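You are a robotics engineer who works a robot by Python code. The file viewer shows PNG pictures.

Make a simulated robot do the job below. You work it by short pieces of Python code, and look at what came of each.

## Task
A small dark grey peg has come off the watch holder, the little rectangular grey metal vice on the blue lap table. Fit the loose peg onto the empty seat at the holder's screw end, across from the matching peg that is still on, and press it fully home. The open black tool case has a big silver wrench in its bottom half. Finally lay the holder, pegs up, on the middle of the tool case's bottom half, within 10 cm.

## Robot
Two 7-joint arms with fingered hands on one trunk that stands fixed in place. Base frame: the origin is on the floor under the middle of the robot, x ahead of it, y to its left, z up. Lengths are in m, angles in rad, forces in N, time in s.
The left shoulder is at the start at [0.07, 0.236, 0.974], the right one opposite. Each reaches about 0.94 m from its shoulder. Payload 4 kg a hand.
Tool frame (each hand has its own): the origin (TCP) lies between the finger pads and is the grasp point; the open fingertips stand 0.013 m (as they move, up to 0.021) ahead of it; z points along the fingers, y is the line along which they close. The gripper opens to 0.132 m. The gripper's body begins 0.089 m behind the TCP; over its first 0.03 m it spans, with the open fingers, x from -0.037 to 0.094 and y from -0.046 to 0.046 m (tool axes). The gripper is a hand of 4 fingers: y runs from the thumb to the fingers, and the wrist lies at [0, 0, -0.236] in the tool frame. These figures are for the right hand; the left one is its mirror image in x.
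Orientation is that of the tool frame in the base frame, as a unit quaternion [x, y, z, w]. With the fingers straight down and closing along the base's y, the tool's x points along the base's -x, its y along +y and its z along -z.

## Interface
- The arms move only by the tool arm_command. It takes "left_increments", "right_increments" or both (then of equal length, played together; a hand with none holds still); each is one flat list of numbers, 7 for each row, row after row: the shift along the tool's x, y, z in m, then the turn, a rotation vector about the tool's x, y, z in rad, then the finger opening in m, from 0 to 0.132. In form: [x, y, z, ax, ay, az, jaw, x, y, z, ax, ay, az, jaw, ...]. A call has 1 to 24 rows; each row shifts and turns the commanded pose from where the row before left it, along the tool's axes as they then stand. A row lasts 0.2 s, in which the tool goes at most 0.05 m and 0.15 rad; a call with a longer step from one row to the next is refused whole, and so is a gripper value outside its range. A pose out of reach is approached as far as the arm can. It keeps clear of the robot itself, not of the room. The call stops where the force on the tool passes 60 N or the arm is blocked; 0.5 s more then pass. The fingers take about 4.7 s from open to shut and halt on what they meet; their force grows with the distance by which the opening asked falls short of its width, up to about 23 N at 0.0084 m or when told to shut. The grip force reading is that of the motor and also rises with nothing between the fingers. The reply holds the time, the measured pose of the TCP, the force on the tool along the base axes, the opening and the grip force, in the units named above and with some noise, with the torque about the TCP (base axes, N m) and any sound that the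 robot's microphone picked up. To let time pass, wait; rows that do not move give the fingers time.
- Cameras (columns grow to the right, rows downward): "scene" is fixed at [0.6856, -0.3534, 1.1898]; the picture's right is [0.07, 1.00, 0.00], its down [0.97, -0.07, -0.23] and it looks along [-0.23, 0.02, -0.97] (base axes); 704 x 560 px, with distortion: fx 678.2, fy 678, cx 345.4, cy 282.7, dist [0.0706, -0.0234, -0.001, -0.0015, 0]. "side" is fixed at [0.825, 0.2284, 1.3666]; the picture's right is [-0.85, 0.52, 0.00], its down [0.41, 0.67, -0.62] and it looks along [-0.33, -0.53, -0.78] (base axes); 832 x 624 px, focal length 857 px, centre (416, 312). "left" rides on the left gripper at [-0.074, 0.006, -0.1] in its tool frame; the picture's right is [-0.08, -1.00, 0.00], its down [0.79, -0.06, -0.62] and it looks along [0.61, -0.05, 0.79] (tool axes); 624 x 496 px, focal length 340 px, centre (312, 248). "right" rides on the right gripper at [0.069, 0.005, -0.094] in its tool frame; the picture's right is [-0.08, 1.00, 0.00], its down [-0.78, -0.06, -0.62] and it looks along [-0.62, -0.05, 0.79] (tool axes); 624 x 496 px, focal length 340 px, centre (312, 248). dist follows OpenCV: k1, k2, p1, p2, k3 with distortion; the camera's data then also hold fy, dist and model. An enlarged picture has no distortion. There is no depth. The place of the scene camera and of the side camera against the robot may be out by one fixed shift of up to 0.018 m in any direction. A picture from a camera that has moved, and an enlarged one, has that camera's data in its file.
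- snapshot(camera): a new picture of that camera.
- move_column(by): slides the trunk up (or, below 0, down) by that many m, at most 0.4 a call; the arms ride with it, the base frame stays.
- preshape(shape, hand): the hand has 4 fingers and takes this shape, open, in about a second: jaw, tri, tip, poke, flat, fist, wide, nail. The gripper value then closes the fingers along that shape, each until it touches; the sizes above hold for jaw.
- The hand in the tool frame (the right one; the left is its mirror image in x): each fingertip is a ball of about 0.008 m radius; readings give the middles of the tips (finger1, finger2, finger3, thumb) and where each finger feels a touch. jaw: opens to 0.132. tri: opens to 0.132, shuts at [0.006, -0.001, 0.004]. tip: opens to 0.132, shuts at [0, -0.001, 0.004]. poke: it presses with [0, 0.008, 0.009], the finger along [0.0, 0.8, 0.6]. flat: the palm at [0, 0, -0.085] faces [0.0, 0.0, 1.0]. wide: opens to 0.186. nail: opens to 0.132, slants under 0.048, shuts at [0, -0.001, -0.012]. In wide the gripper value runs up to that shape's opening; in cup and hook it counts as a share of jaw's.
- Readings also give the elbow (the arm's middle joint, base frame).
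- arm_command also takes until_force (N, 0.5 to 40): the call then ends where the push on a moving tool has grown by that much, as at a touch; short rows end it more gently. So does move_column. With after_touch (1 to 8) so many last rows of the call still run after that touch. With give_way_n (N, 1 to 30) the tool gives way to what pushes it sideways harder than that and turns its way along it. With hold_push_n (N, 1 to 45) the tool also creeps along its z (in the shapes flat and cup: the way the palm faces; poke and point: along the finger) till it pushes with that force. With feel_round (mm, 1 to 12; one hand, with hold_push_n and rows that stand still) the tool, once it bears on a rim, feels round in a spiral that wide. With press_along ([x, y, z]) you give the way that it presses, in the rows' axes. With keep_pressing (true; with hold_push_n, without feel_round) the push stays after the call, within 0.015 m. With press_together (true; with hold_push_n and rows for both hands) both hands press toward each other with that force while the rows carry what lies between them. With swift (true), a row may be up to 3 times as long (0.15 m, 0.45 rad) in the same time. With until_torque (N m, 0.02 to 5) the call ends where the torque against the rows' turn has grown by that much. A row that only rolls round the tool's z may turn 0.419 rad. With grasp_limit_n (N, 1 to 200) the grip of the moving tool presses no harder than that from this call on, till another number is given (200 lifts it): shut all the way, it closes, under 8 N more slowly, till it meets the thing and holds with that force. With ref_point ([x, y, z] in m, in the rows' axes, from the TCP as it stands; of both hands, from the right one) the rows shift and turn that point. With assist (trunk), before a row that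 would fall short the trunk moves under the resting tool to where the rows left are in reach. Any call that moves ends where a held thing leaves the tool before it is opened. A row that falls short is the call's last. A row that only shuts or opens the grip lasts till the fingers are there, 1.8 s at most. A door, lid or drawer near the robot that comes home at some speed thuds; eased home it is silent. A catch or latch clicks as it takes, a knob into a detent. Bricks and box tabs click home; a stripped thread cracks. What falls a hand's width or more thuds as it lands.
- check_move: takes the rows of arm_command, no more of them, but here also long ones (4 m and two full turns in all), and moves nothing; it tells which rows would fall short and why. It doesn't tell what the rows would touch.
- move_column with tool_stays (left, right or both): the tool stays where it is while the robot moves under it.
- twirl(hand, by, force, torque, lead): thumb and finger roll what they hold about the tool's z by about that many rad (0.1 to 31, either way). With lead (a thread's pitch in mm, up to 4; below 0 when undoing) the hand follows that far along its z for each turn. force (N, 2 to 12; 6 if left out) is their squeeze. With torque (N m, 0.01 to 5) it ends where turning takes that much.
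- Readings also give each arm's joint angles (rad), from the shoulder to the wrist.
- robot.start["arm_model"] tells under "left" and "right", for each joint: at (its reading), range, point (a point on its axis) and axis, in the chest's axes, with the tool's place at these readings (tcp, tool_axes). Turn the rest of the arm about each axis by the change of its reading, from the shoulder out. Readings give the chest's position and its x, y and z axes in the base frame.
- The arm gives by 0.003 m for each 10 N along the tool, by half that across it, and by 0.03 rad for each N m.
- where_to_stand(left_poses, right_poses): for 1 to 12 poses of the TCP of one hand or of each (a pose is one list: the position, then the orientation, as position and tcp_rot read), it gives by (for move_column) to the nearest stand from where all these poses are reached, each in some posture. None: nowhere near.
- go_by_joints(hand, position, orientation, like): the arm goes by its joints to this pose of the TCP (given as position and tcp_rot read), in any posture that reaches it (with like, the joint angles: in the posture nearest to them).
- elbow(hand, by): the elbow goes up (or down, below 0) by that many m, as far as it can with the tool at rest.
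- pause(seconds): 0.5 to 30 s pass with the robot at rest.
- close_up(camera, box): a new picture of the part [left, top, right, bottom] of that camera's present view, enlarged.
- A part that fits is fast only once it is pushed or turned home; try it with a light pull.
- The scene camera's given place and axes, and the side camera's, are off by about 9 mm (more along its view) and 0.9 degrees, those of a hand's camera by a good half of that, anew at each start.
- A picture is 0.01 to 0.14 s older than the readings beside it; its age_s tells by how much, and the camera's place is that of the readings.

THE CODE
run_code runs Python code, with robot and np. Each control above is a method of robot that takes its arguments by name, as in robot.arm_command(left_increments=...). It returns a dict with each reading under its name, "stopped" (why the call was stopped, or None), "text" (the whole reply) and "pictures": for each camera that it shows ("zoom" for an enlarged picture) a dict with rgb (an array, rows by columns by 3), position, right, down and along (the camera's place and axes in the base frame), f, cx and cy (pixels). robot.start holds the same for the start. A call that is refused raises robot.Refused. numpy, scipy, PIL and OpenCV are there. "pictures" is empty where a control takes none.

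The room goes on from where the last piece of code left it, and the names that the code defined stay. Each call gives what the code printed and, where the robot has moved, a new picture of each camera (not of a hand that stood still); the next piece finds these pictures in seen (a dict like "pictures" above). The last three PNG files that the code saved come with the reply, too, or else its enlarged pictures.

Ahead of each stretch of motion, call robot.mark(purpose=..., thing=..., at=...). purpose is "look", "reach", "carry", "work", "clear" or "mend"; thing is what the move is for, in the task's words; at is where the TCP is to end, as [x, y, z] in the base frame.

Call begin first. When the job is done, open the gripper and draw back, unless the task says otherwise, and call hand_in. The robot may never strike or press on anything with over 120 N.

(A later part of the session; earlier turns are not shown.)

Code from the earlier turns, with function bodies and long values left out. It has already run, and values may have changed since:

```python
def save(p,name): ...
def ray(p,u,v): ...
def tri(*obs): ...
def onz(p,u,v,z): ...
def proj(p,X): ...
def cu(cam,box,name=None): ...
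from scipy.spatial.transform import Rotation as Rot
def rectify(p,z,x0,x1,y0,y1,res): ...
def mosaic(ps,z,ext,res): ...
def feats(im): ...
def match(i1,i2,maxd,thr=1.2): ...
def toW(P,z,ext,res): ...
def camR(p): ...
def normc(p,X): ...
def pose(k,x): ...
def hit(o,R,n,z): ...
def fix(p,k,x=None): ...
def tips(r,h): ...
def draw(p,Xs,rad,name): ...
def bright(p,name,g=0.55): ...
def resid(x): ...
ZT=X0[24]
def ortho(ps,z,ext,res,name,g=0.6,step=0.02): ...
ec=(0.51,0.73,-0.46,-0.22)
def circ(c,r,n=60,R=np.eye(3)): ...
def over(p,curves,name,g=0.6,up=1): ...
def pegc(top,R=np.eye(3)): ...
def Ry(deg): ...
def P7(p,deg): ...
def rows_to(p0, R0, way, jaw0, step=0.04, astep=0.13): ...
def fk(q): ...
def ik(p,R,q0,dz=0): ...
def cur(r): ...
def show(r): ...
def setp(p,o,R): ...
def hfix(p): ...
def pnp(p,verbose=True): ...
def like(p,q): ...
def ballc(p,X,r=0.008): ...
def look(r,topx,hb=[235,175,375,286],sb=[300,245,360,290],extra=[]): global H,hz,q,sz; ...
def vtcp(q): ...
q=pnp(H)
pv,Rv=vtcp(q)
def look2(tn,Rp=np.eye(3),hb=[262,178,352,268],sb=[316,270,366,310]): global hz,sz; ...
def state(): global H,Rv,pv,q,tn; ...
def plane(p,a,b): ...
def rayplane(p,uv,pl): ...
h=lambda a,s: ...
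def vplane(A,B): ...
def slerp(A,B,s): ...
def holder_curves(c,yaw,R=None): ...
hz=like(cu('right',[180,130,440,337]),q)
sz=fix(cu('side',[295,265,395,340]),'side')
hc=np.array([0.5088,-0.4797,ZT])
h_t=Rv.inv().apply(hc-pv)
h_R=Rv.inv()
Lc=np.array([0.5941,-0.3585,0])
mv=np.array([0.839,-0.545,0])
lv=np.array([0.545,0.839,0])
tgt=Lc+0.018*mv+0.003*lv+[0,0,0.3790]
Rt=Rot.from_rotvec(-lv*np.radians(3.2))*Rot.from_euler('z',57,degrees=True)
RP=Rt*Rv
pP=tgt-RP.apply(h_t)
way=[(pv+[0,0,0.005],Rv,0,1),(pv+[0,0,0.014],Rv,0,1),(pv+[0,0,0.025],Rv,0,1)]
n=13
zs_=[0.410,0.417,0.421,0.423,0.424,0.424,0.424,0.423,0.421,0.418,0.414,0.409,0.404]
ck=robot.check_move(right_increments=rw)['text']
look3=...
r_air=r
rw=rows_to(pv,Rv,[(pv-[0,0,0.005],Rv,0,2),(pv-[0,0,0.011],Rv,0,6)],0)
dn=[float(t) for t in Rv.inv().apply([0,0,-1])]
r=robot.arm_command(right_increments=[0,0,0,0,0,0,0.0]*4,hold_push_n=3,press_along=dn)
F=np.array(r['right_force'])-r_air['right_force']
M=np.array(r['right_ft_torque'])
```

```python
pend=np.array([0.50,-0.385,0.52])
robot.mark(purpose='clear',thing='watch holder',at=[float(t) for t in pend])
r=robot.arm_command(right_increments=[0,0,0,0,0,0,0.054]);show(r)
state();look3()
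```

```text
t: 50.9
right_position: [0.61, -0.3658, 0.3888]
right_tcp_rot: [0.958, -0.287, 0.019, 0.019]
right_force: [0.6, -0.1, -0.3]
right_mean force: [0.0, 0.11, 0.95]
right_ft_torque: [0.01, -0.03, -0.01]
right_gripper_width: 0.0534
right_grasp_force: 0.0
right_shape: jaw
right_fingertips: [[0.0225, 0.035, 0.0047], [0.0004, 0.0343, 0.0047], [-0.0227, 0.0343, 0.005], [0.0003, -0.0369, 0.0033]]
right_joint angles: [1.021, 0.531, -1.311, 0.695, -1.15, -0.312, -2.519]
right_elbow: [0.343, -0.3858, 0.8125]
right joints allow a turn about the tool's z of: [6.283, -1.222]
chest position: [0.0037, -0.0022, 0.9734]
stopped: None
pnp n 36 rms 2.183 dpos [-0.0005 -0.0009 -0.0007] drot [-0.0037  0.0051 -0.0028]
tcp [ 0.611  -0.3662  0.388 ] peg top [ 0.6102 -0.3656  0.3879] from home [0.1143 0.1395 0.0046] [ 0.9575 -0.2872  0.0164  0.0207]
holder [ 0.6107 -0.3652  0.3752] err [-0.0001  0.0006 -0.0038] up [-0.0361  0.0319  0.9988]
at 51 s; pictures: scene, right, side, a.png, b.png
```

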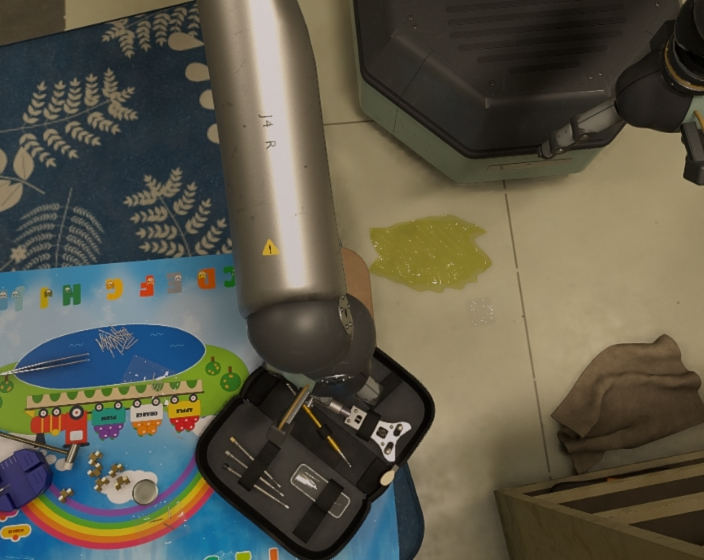

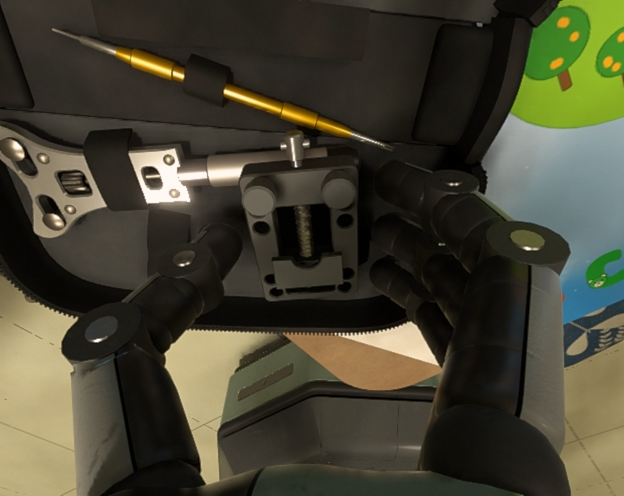

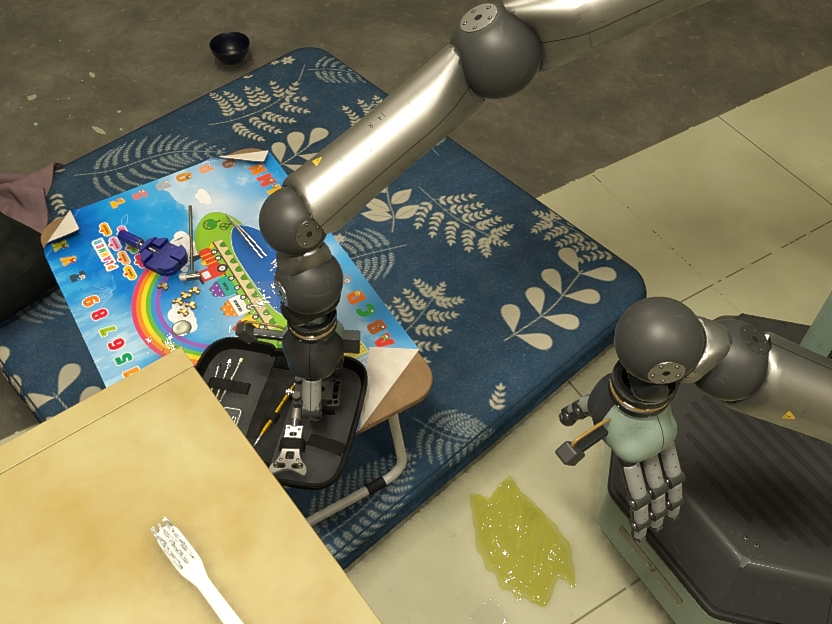

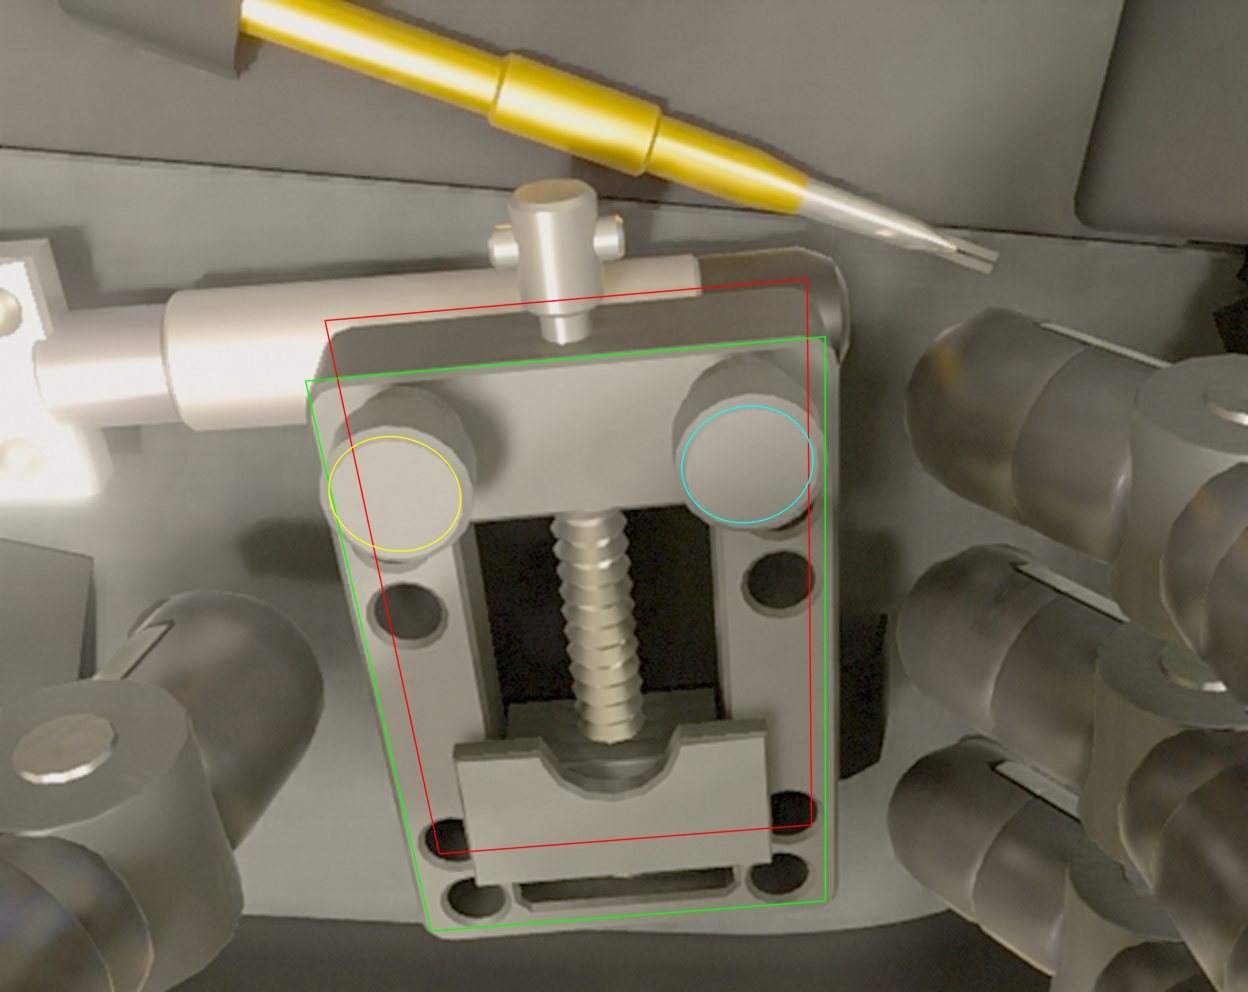

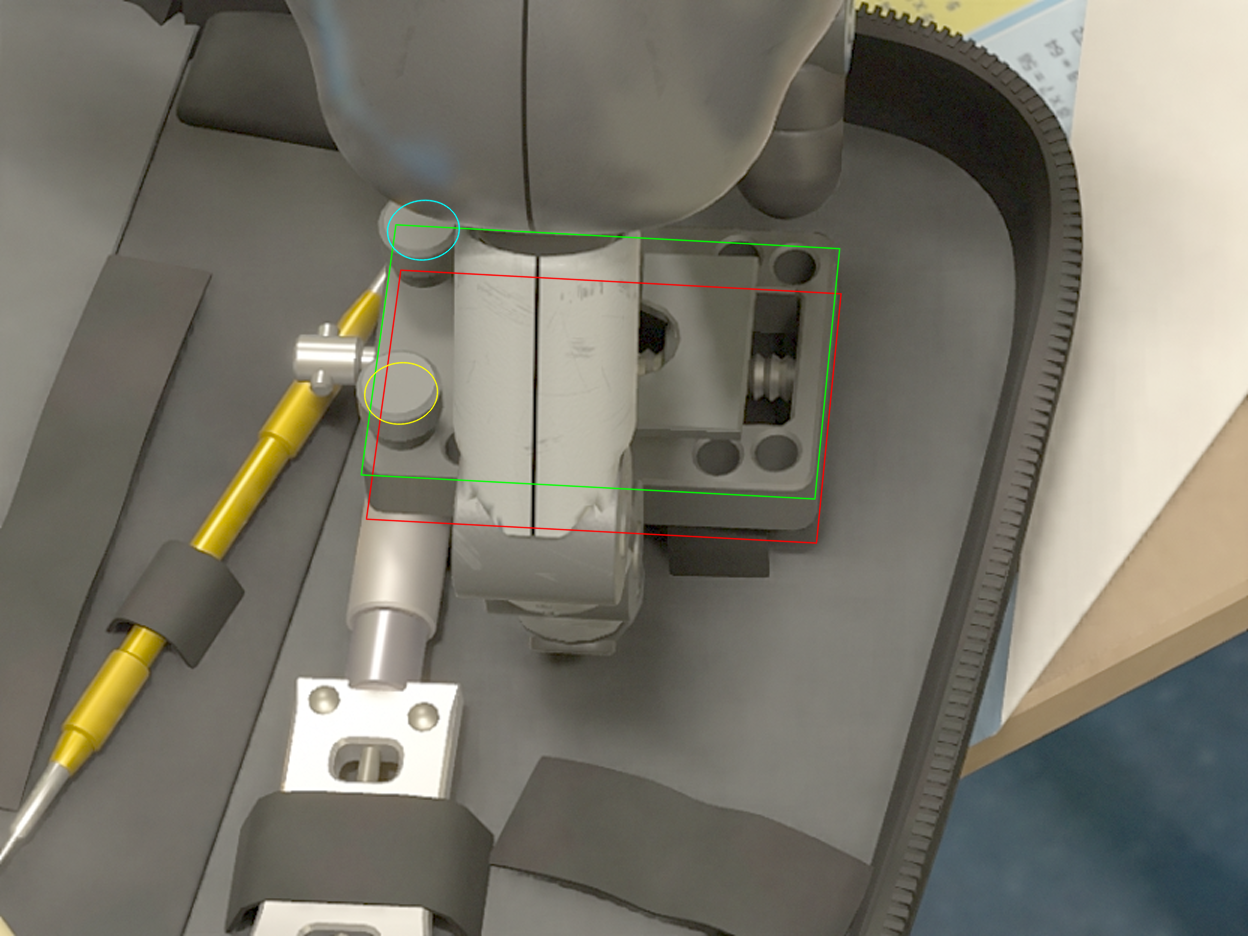

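```python
p0,R0=cur(r)
pend=np.array([0.47,-0.39,0.51])
robot.mark(purpose='clear',thing='watch holder',at=[float(t) for t in pend])
way=[(p0+[0,0,0.008],R0,0.057,1),(p0+[0,0,0.024],R0,0.062,1),(p0+[0,0,0.046],R0,0.068,1)]
for s,z,j in [(0.07,0.458,0.074),(0.22,0.478,0.080),(0.43,0.493,0.086),(0.65,0.503,0.092),(0.84,0.508,0.098),(0.96,0.51,0.104),(1,0.51,0.110)]:
    p=p0+(pend-p0)*s;p[2]=z;way.append((p,R0,j,1))
rw=rows_to(p0,R0,way,0.054)
ck=robot.check_move(right_increments=rw)['text'];print(ck)
if ck.startswith('every row'):
    r=robot.arm_command(right_increments=rw);show(r)
f1=fix(cu('scene',[260,305,445,470]),'scene');f2=fix(cu('side',[280,370,360,430]),'side');f3=fix(cu('scene',[280,345,360,409]),'scene')
ortho([f1],ZT+0.005,ec,0.00025,'a.png')
hf=np.array([0.6110,-0.3652,0.3787]);Rf=Rot.from_rotvec(-lv*np.radians(2.3))*Rot.from_euler('z',57,degrees=True)
over(f2,holder_curves(hf,0,Rf)[2:],'b.png',up=1.5,g=0.5);over(f3,holder_curves(hf,0,Rf)[2:],'c.png',up=1.5,g=0.5)
print('distance from the middle of the bottom half',np.linalg.norm(hf[:2]-[0.628,-0.338]))
```

```text
every row is in reach
right fingertips at the last pose, as now bent (base frame): [[0.472, -0.433, 0.509], [0.452, -0.421, 0.508], [0.434, -0.407, 0.506], [0.492, -0.36, 0.508]]
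t: 53.3
right_position: [0.4705, -0.3925, 0.5127]
right_tcp_rot: [0.959, -0.282, 0.021, 0.019]
right_force: [-0.1, -1.0, -0.1]
right_ft_torque: [0.0, -0.01, 0.02]
right_gripper_width: 0.096
right_grasp_force: 0.0
right_shape: jaw
right_fingertips: [[0.0226, 0.0588, 0.005], [0.0, 0.0601, 0.0057], [-0.0226, 0.0584, 0.0047], [-0.0002, -0.0598, 0.0037]]
right_joint angles: [1.204, 1.11, -1.55, 1.744, -1.292, -0.269, -1.967]
right_elbow: [0.2416, -0.5311, 0.9087]
right joints allow a turn about the tool's z of: [4.887, -1.047]
chest position: [0.0039, -0.002, 0.9738]
stopped: None
distance from the middle of the bottom half 0.03207553584899246
at 53 s; pictures: scene, right, side, a.png, b.png, c.png
```

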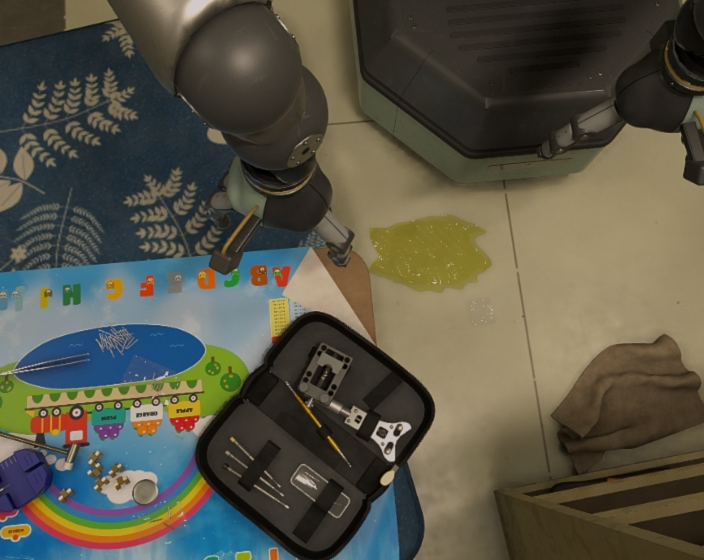

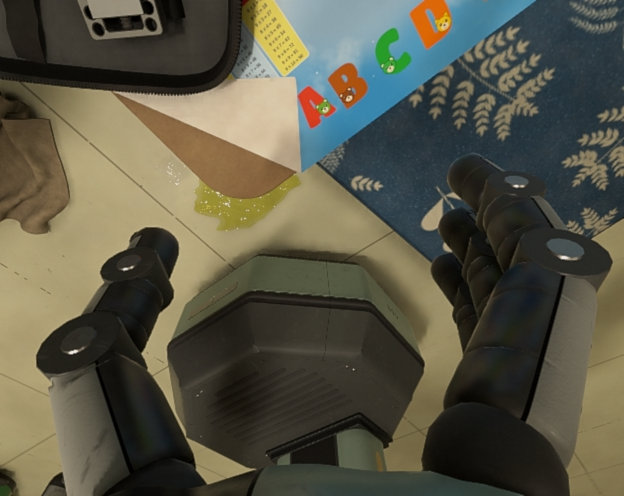

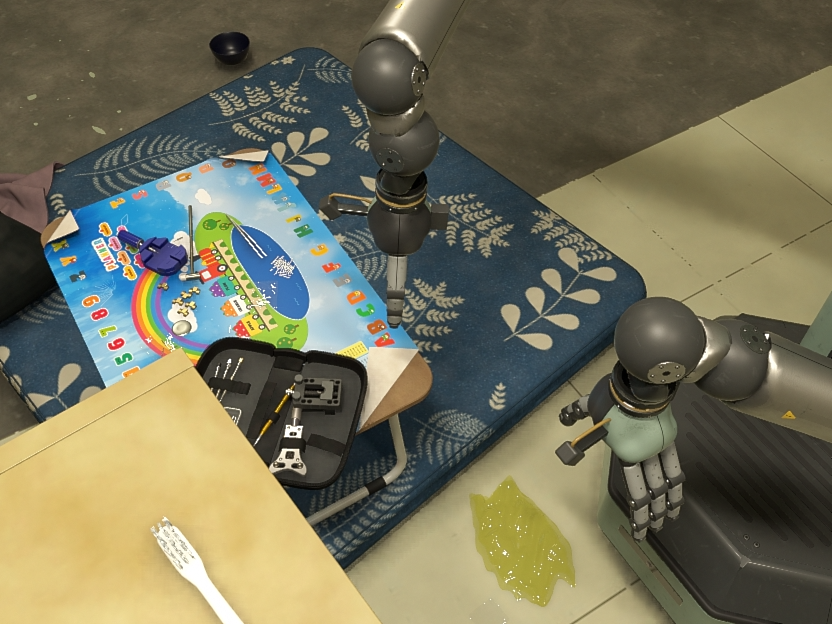

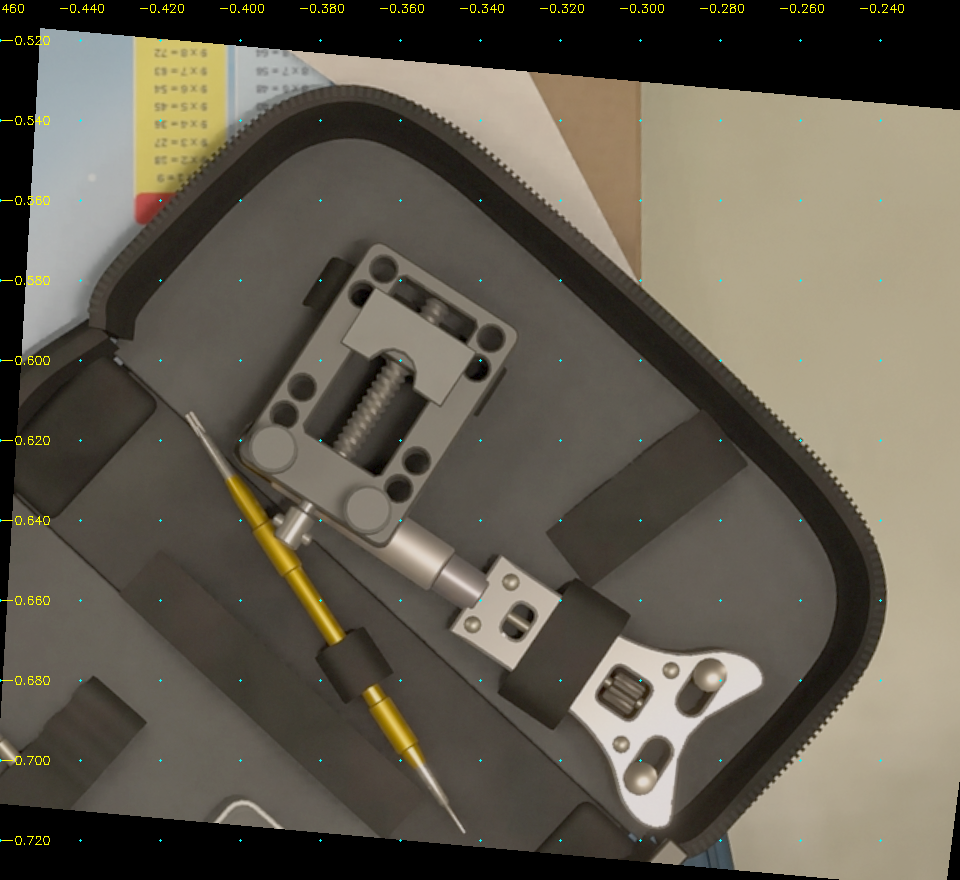

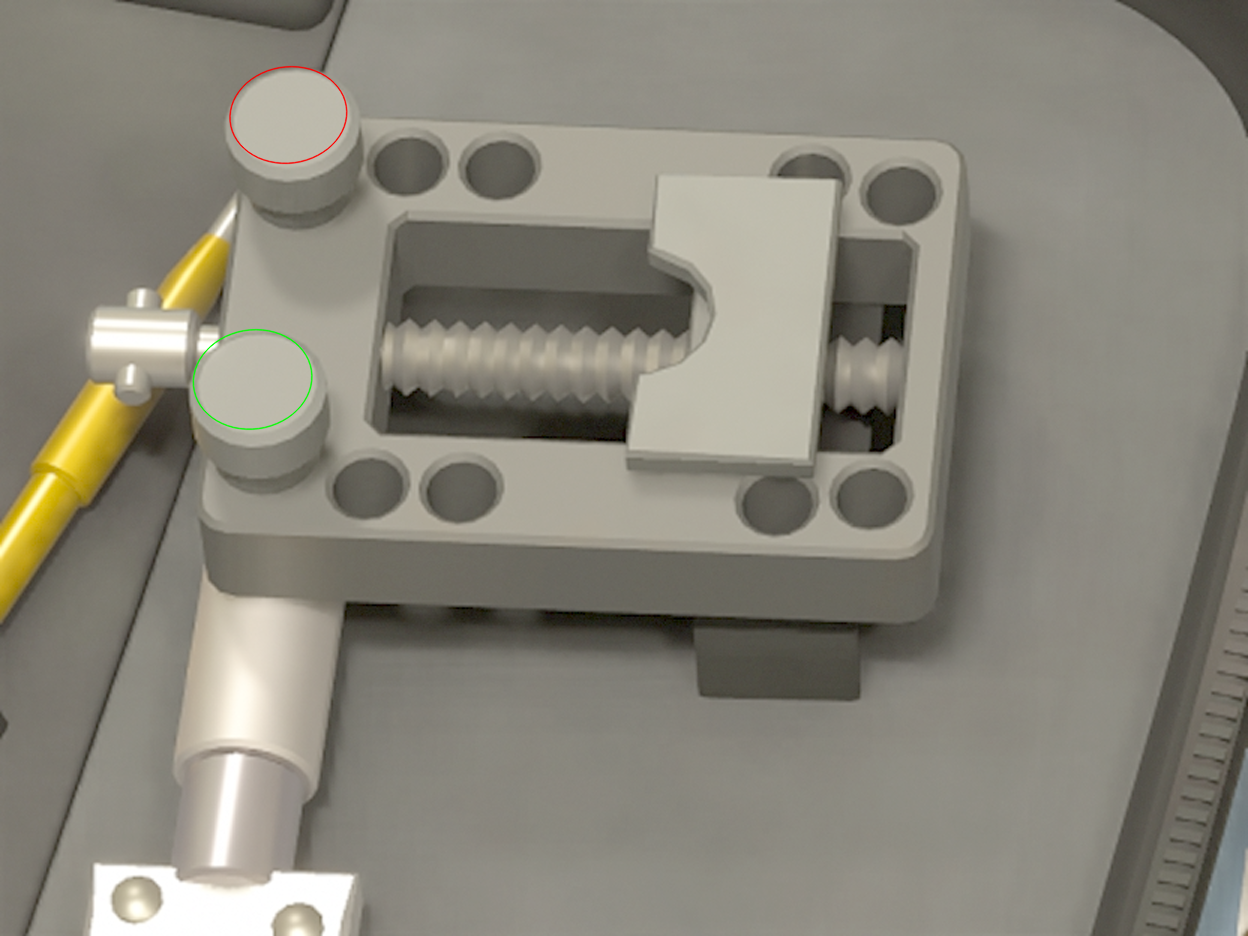

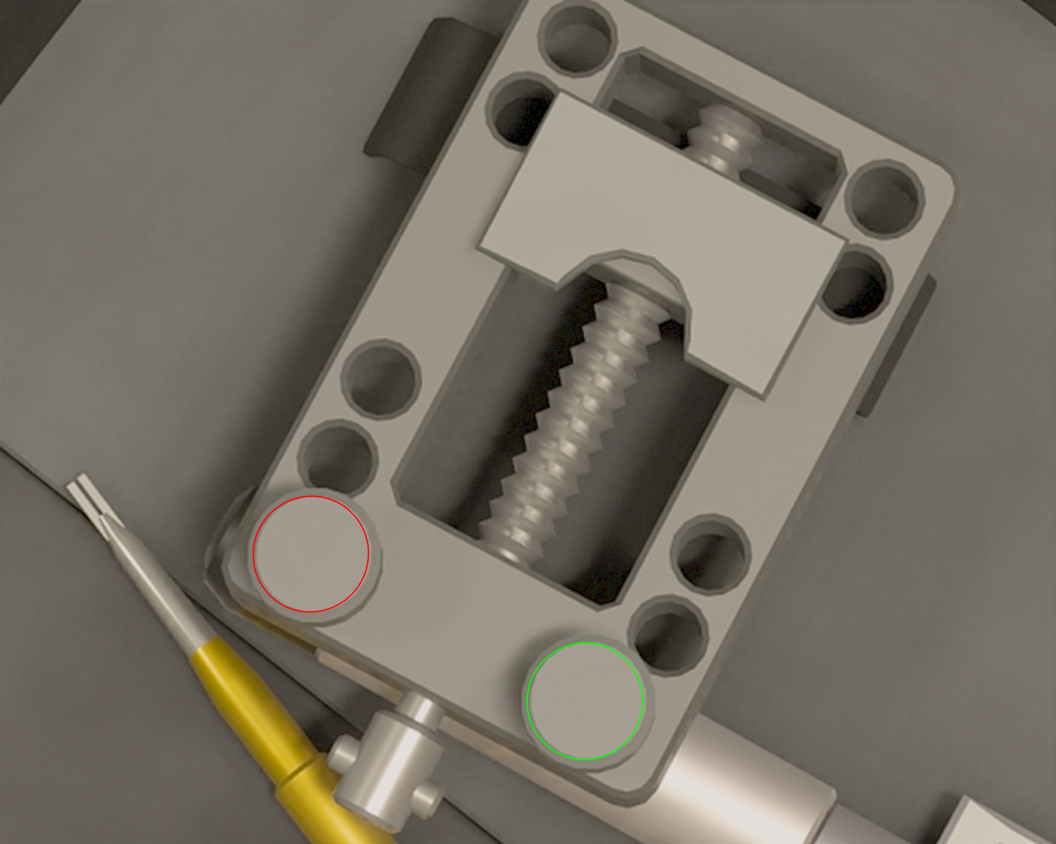

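Request:
hand_in()

```text
Handed in.
```

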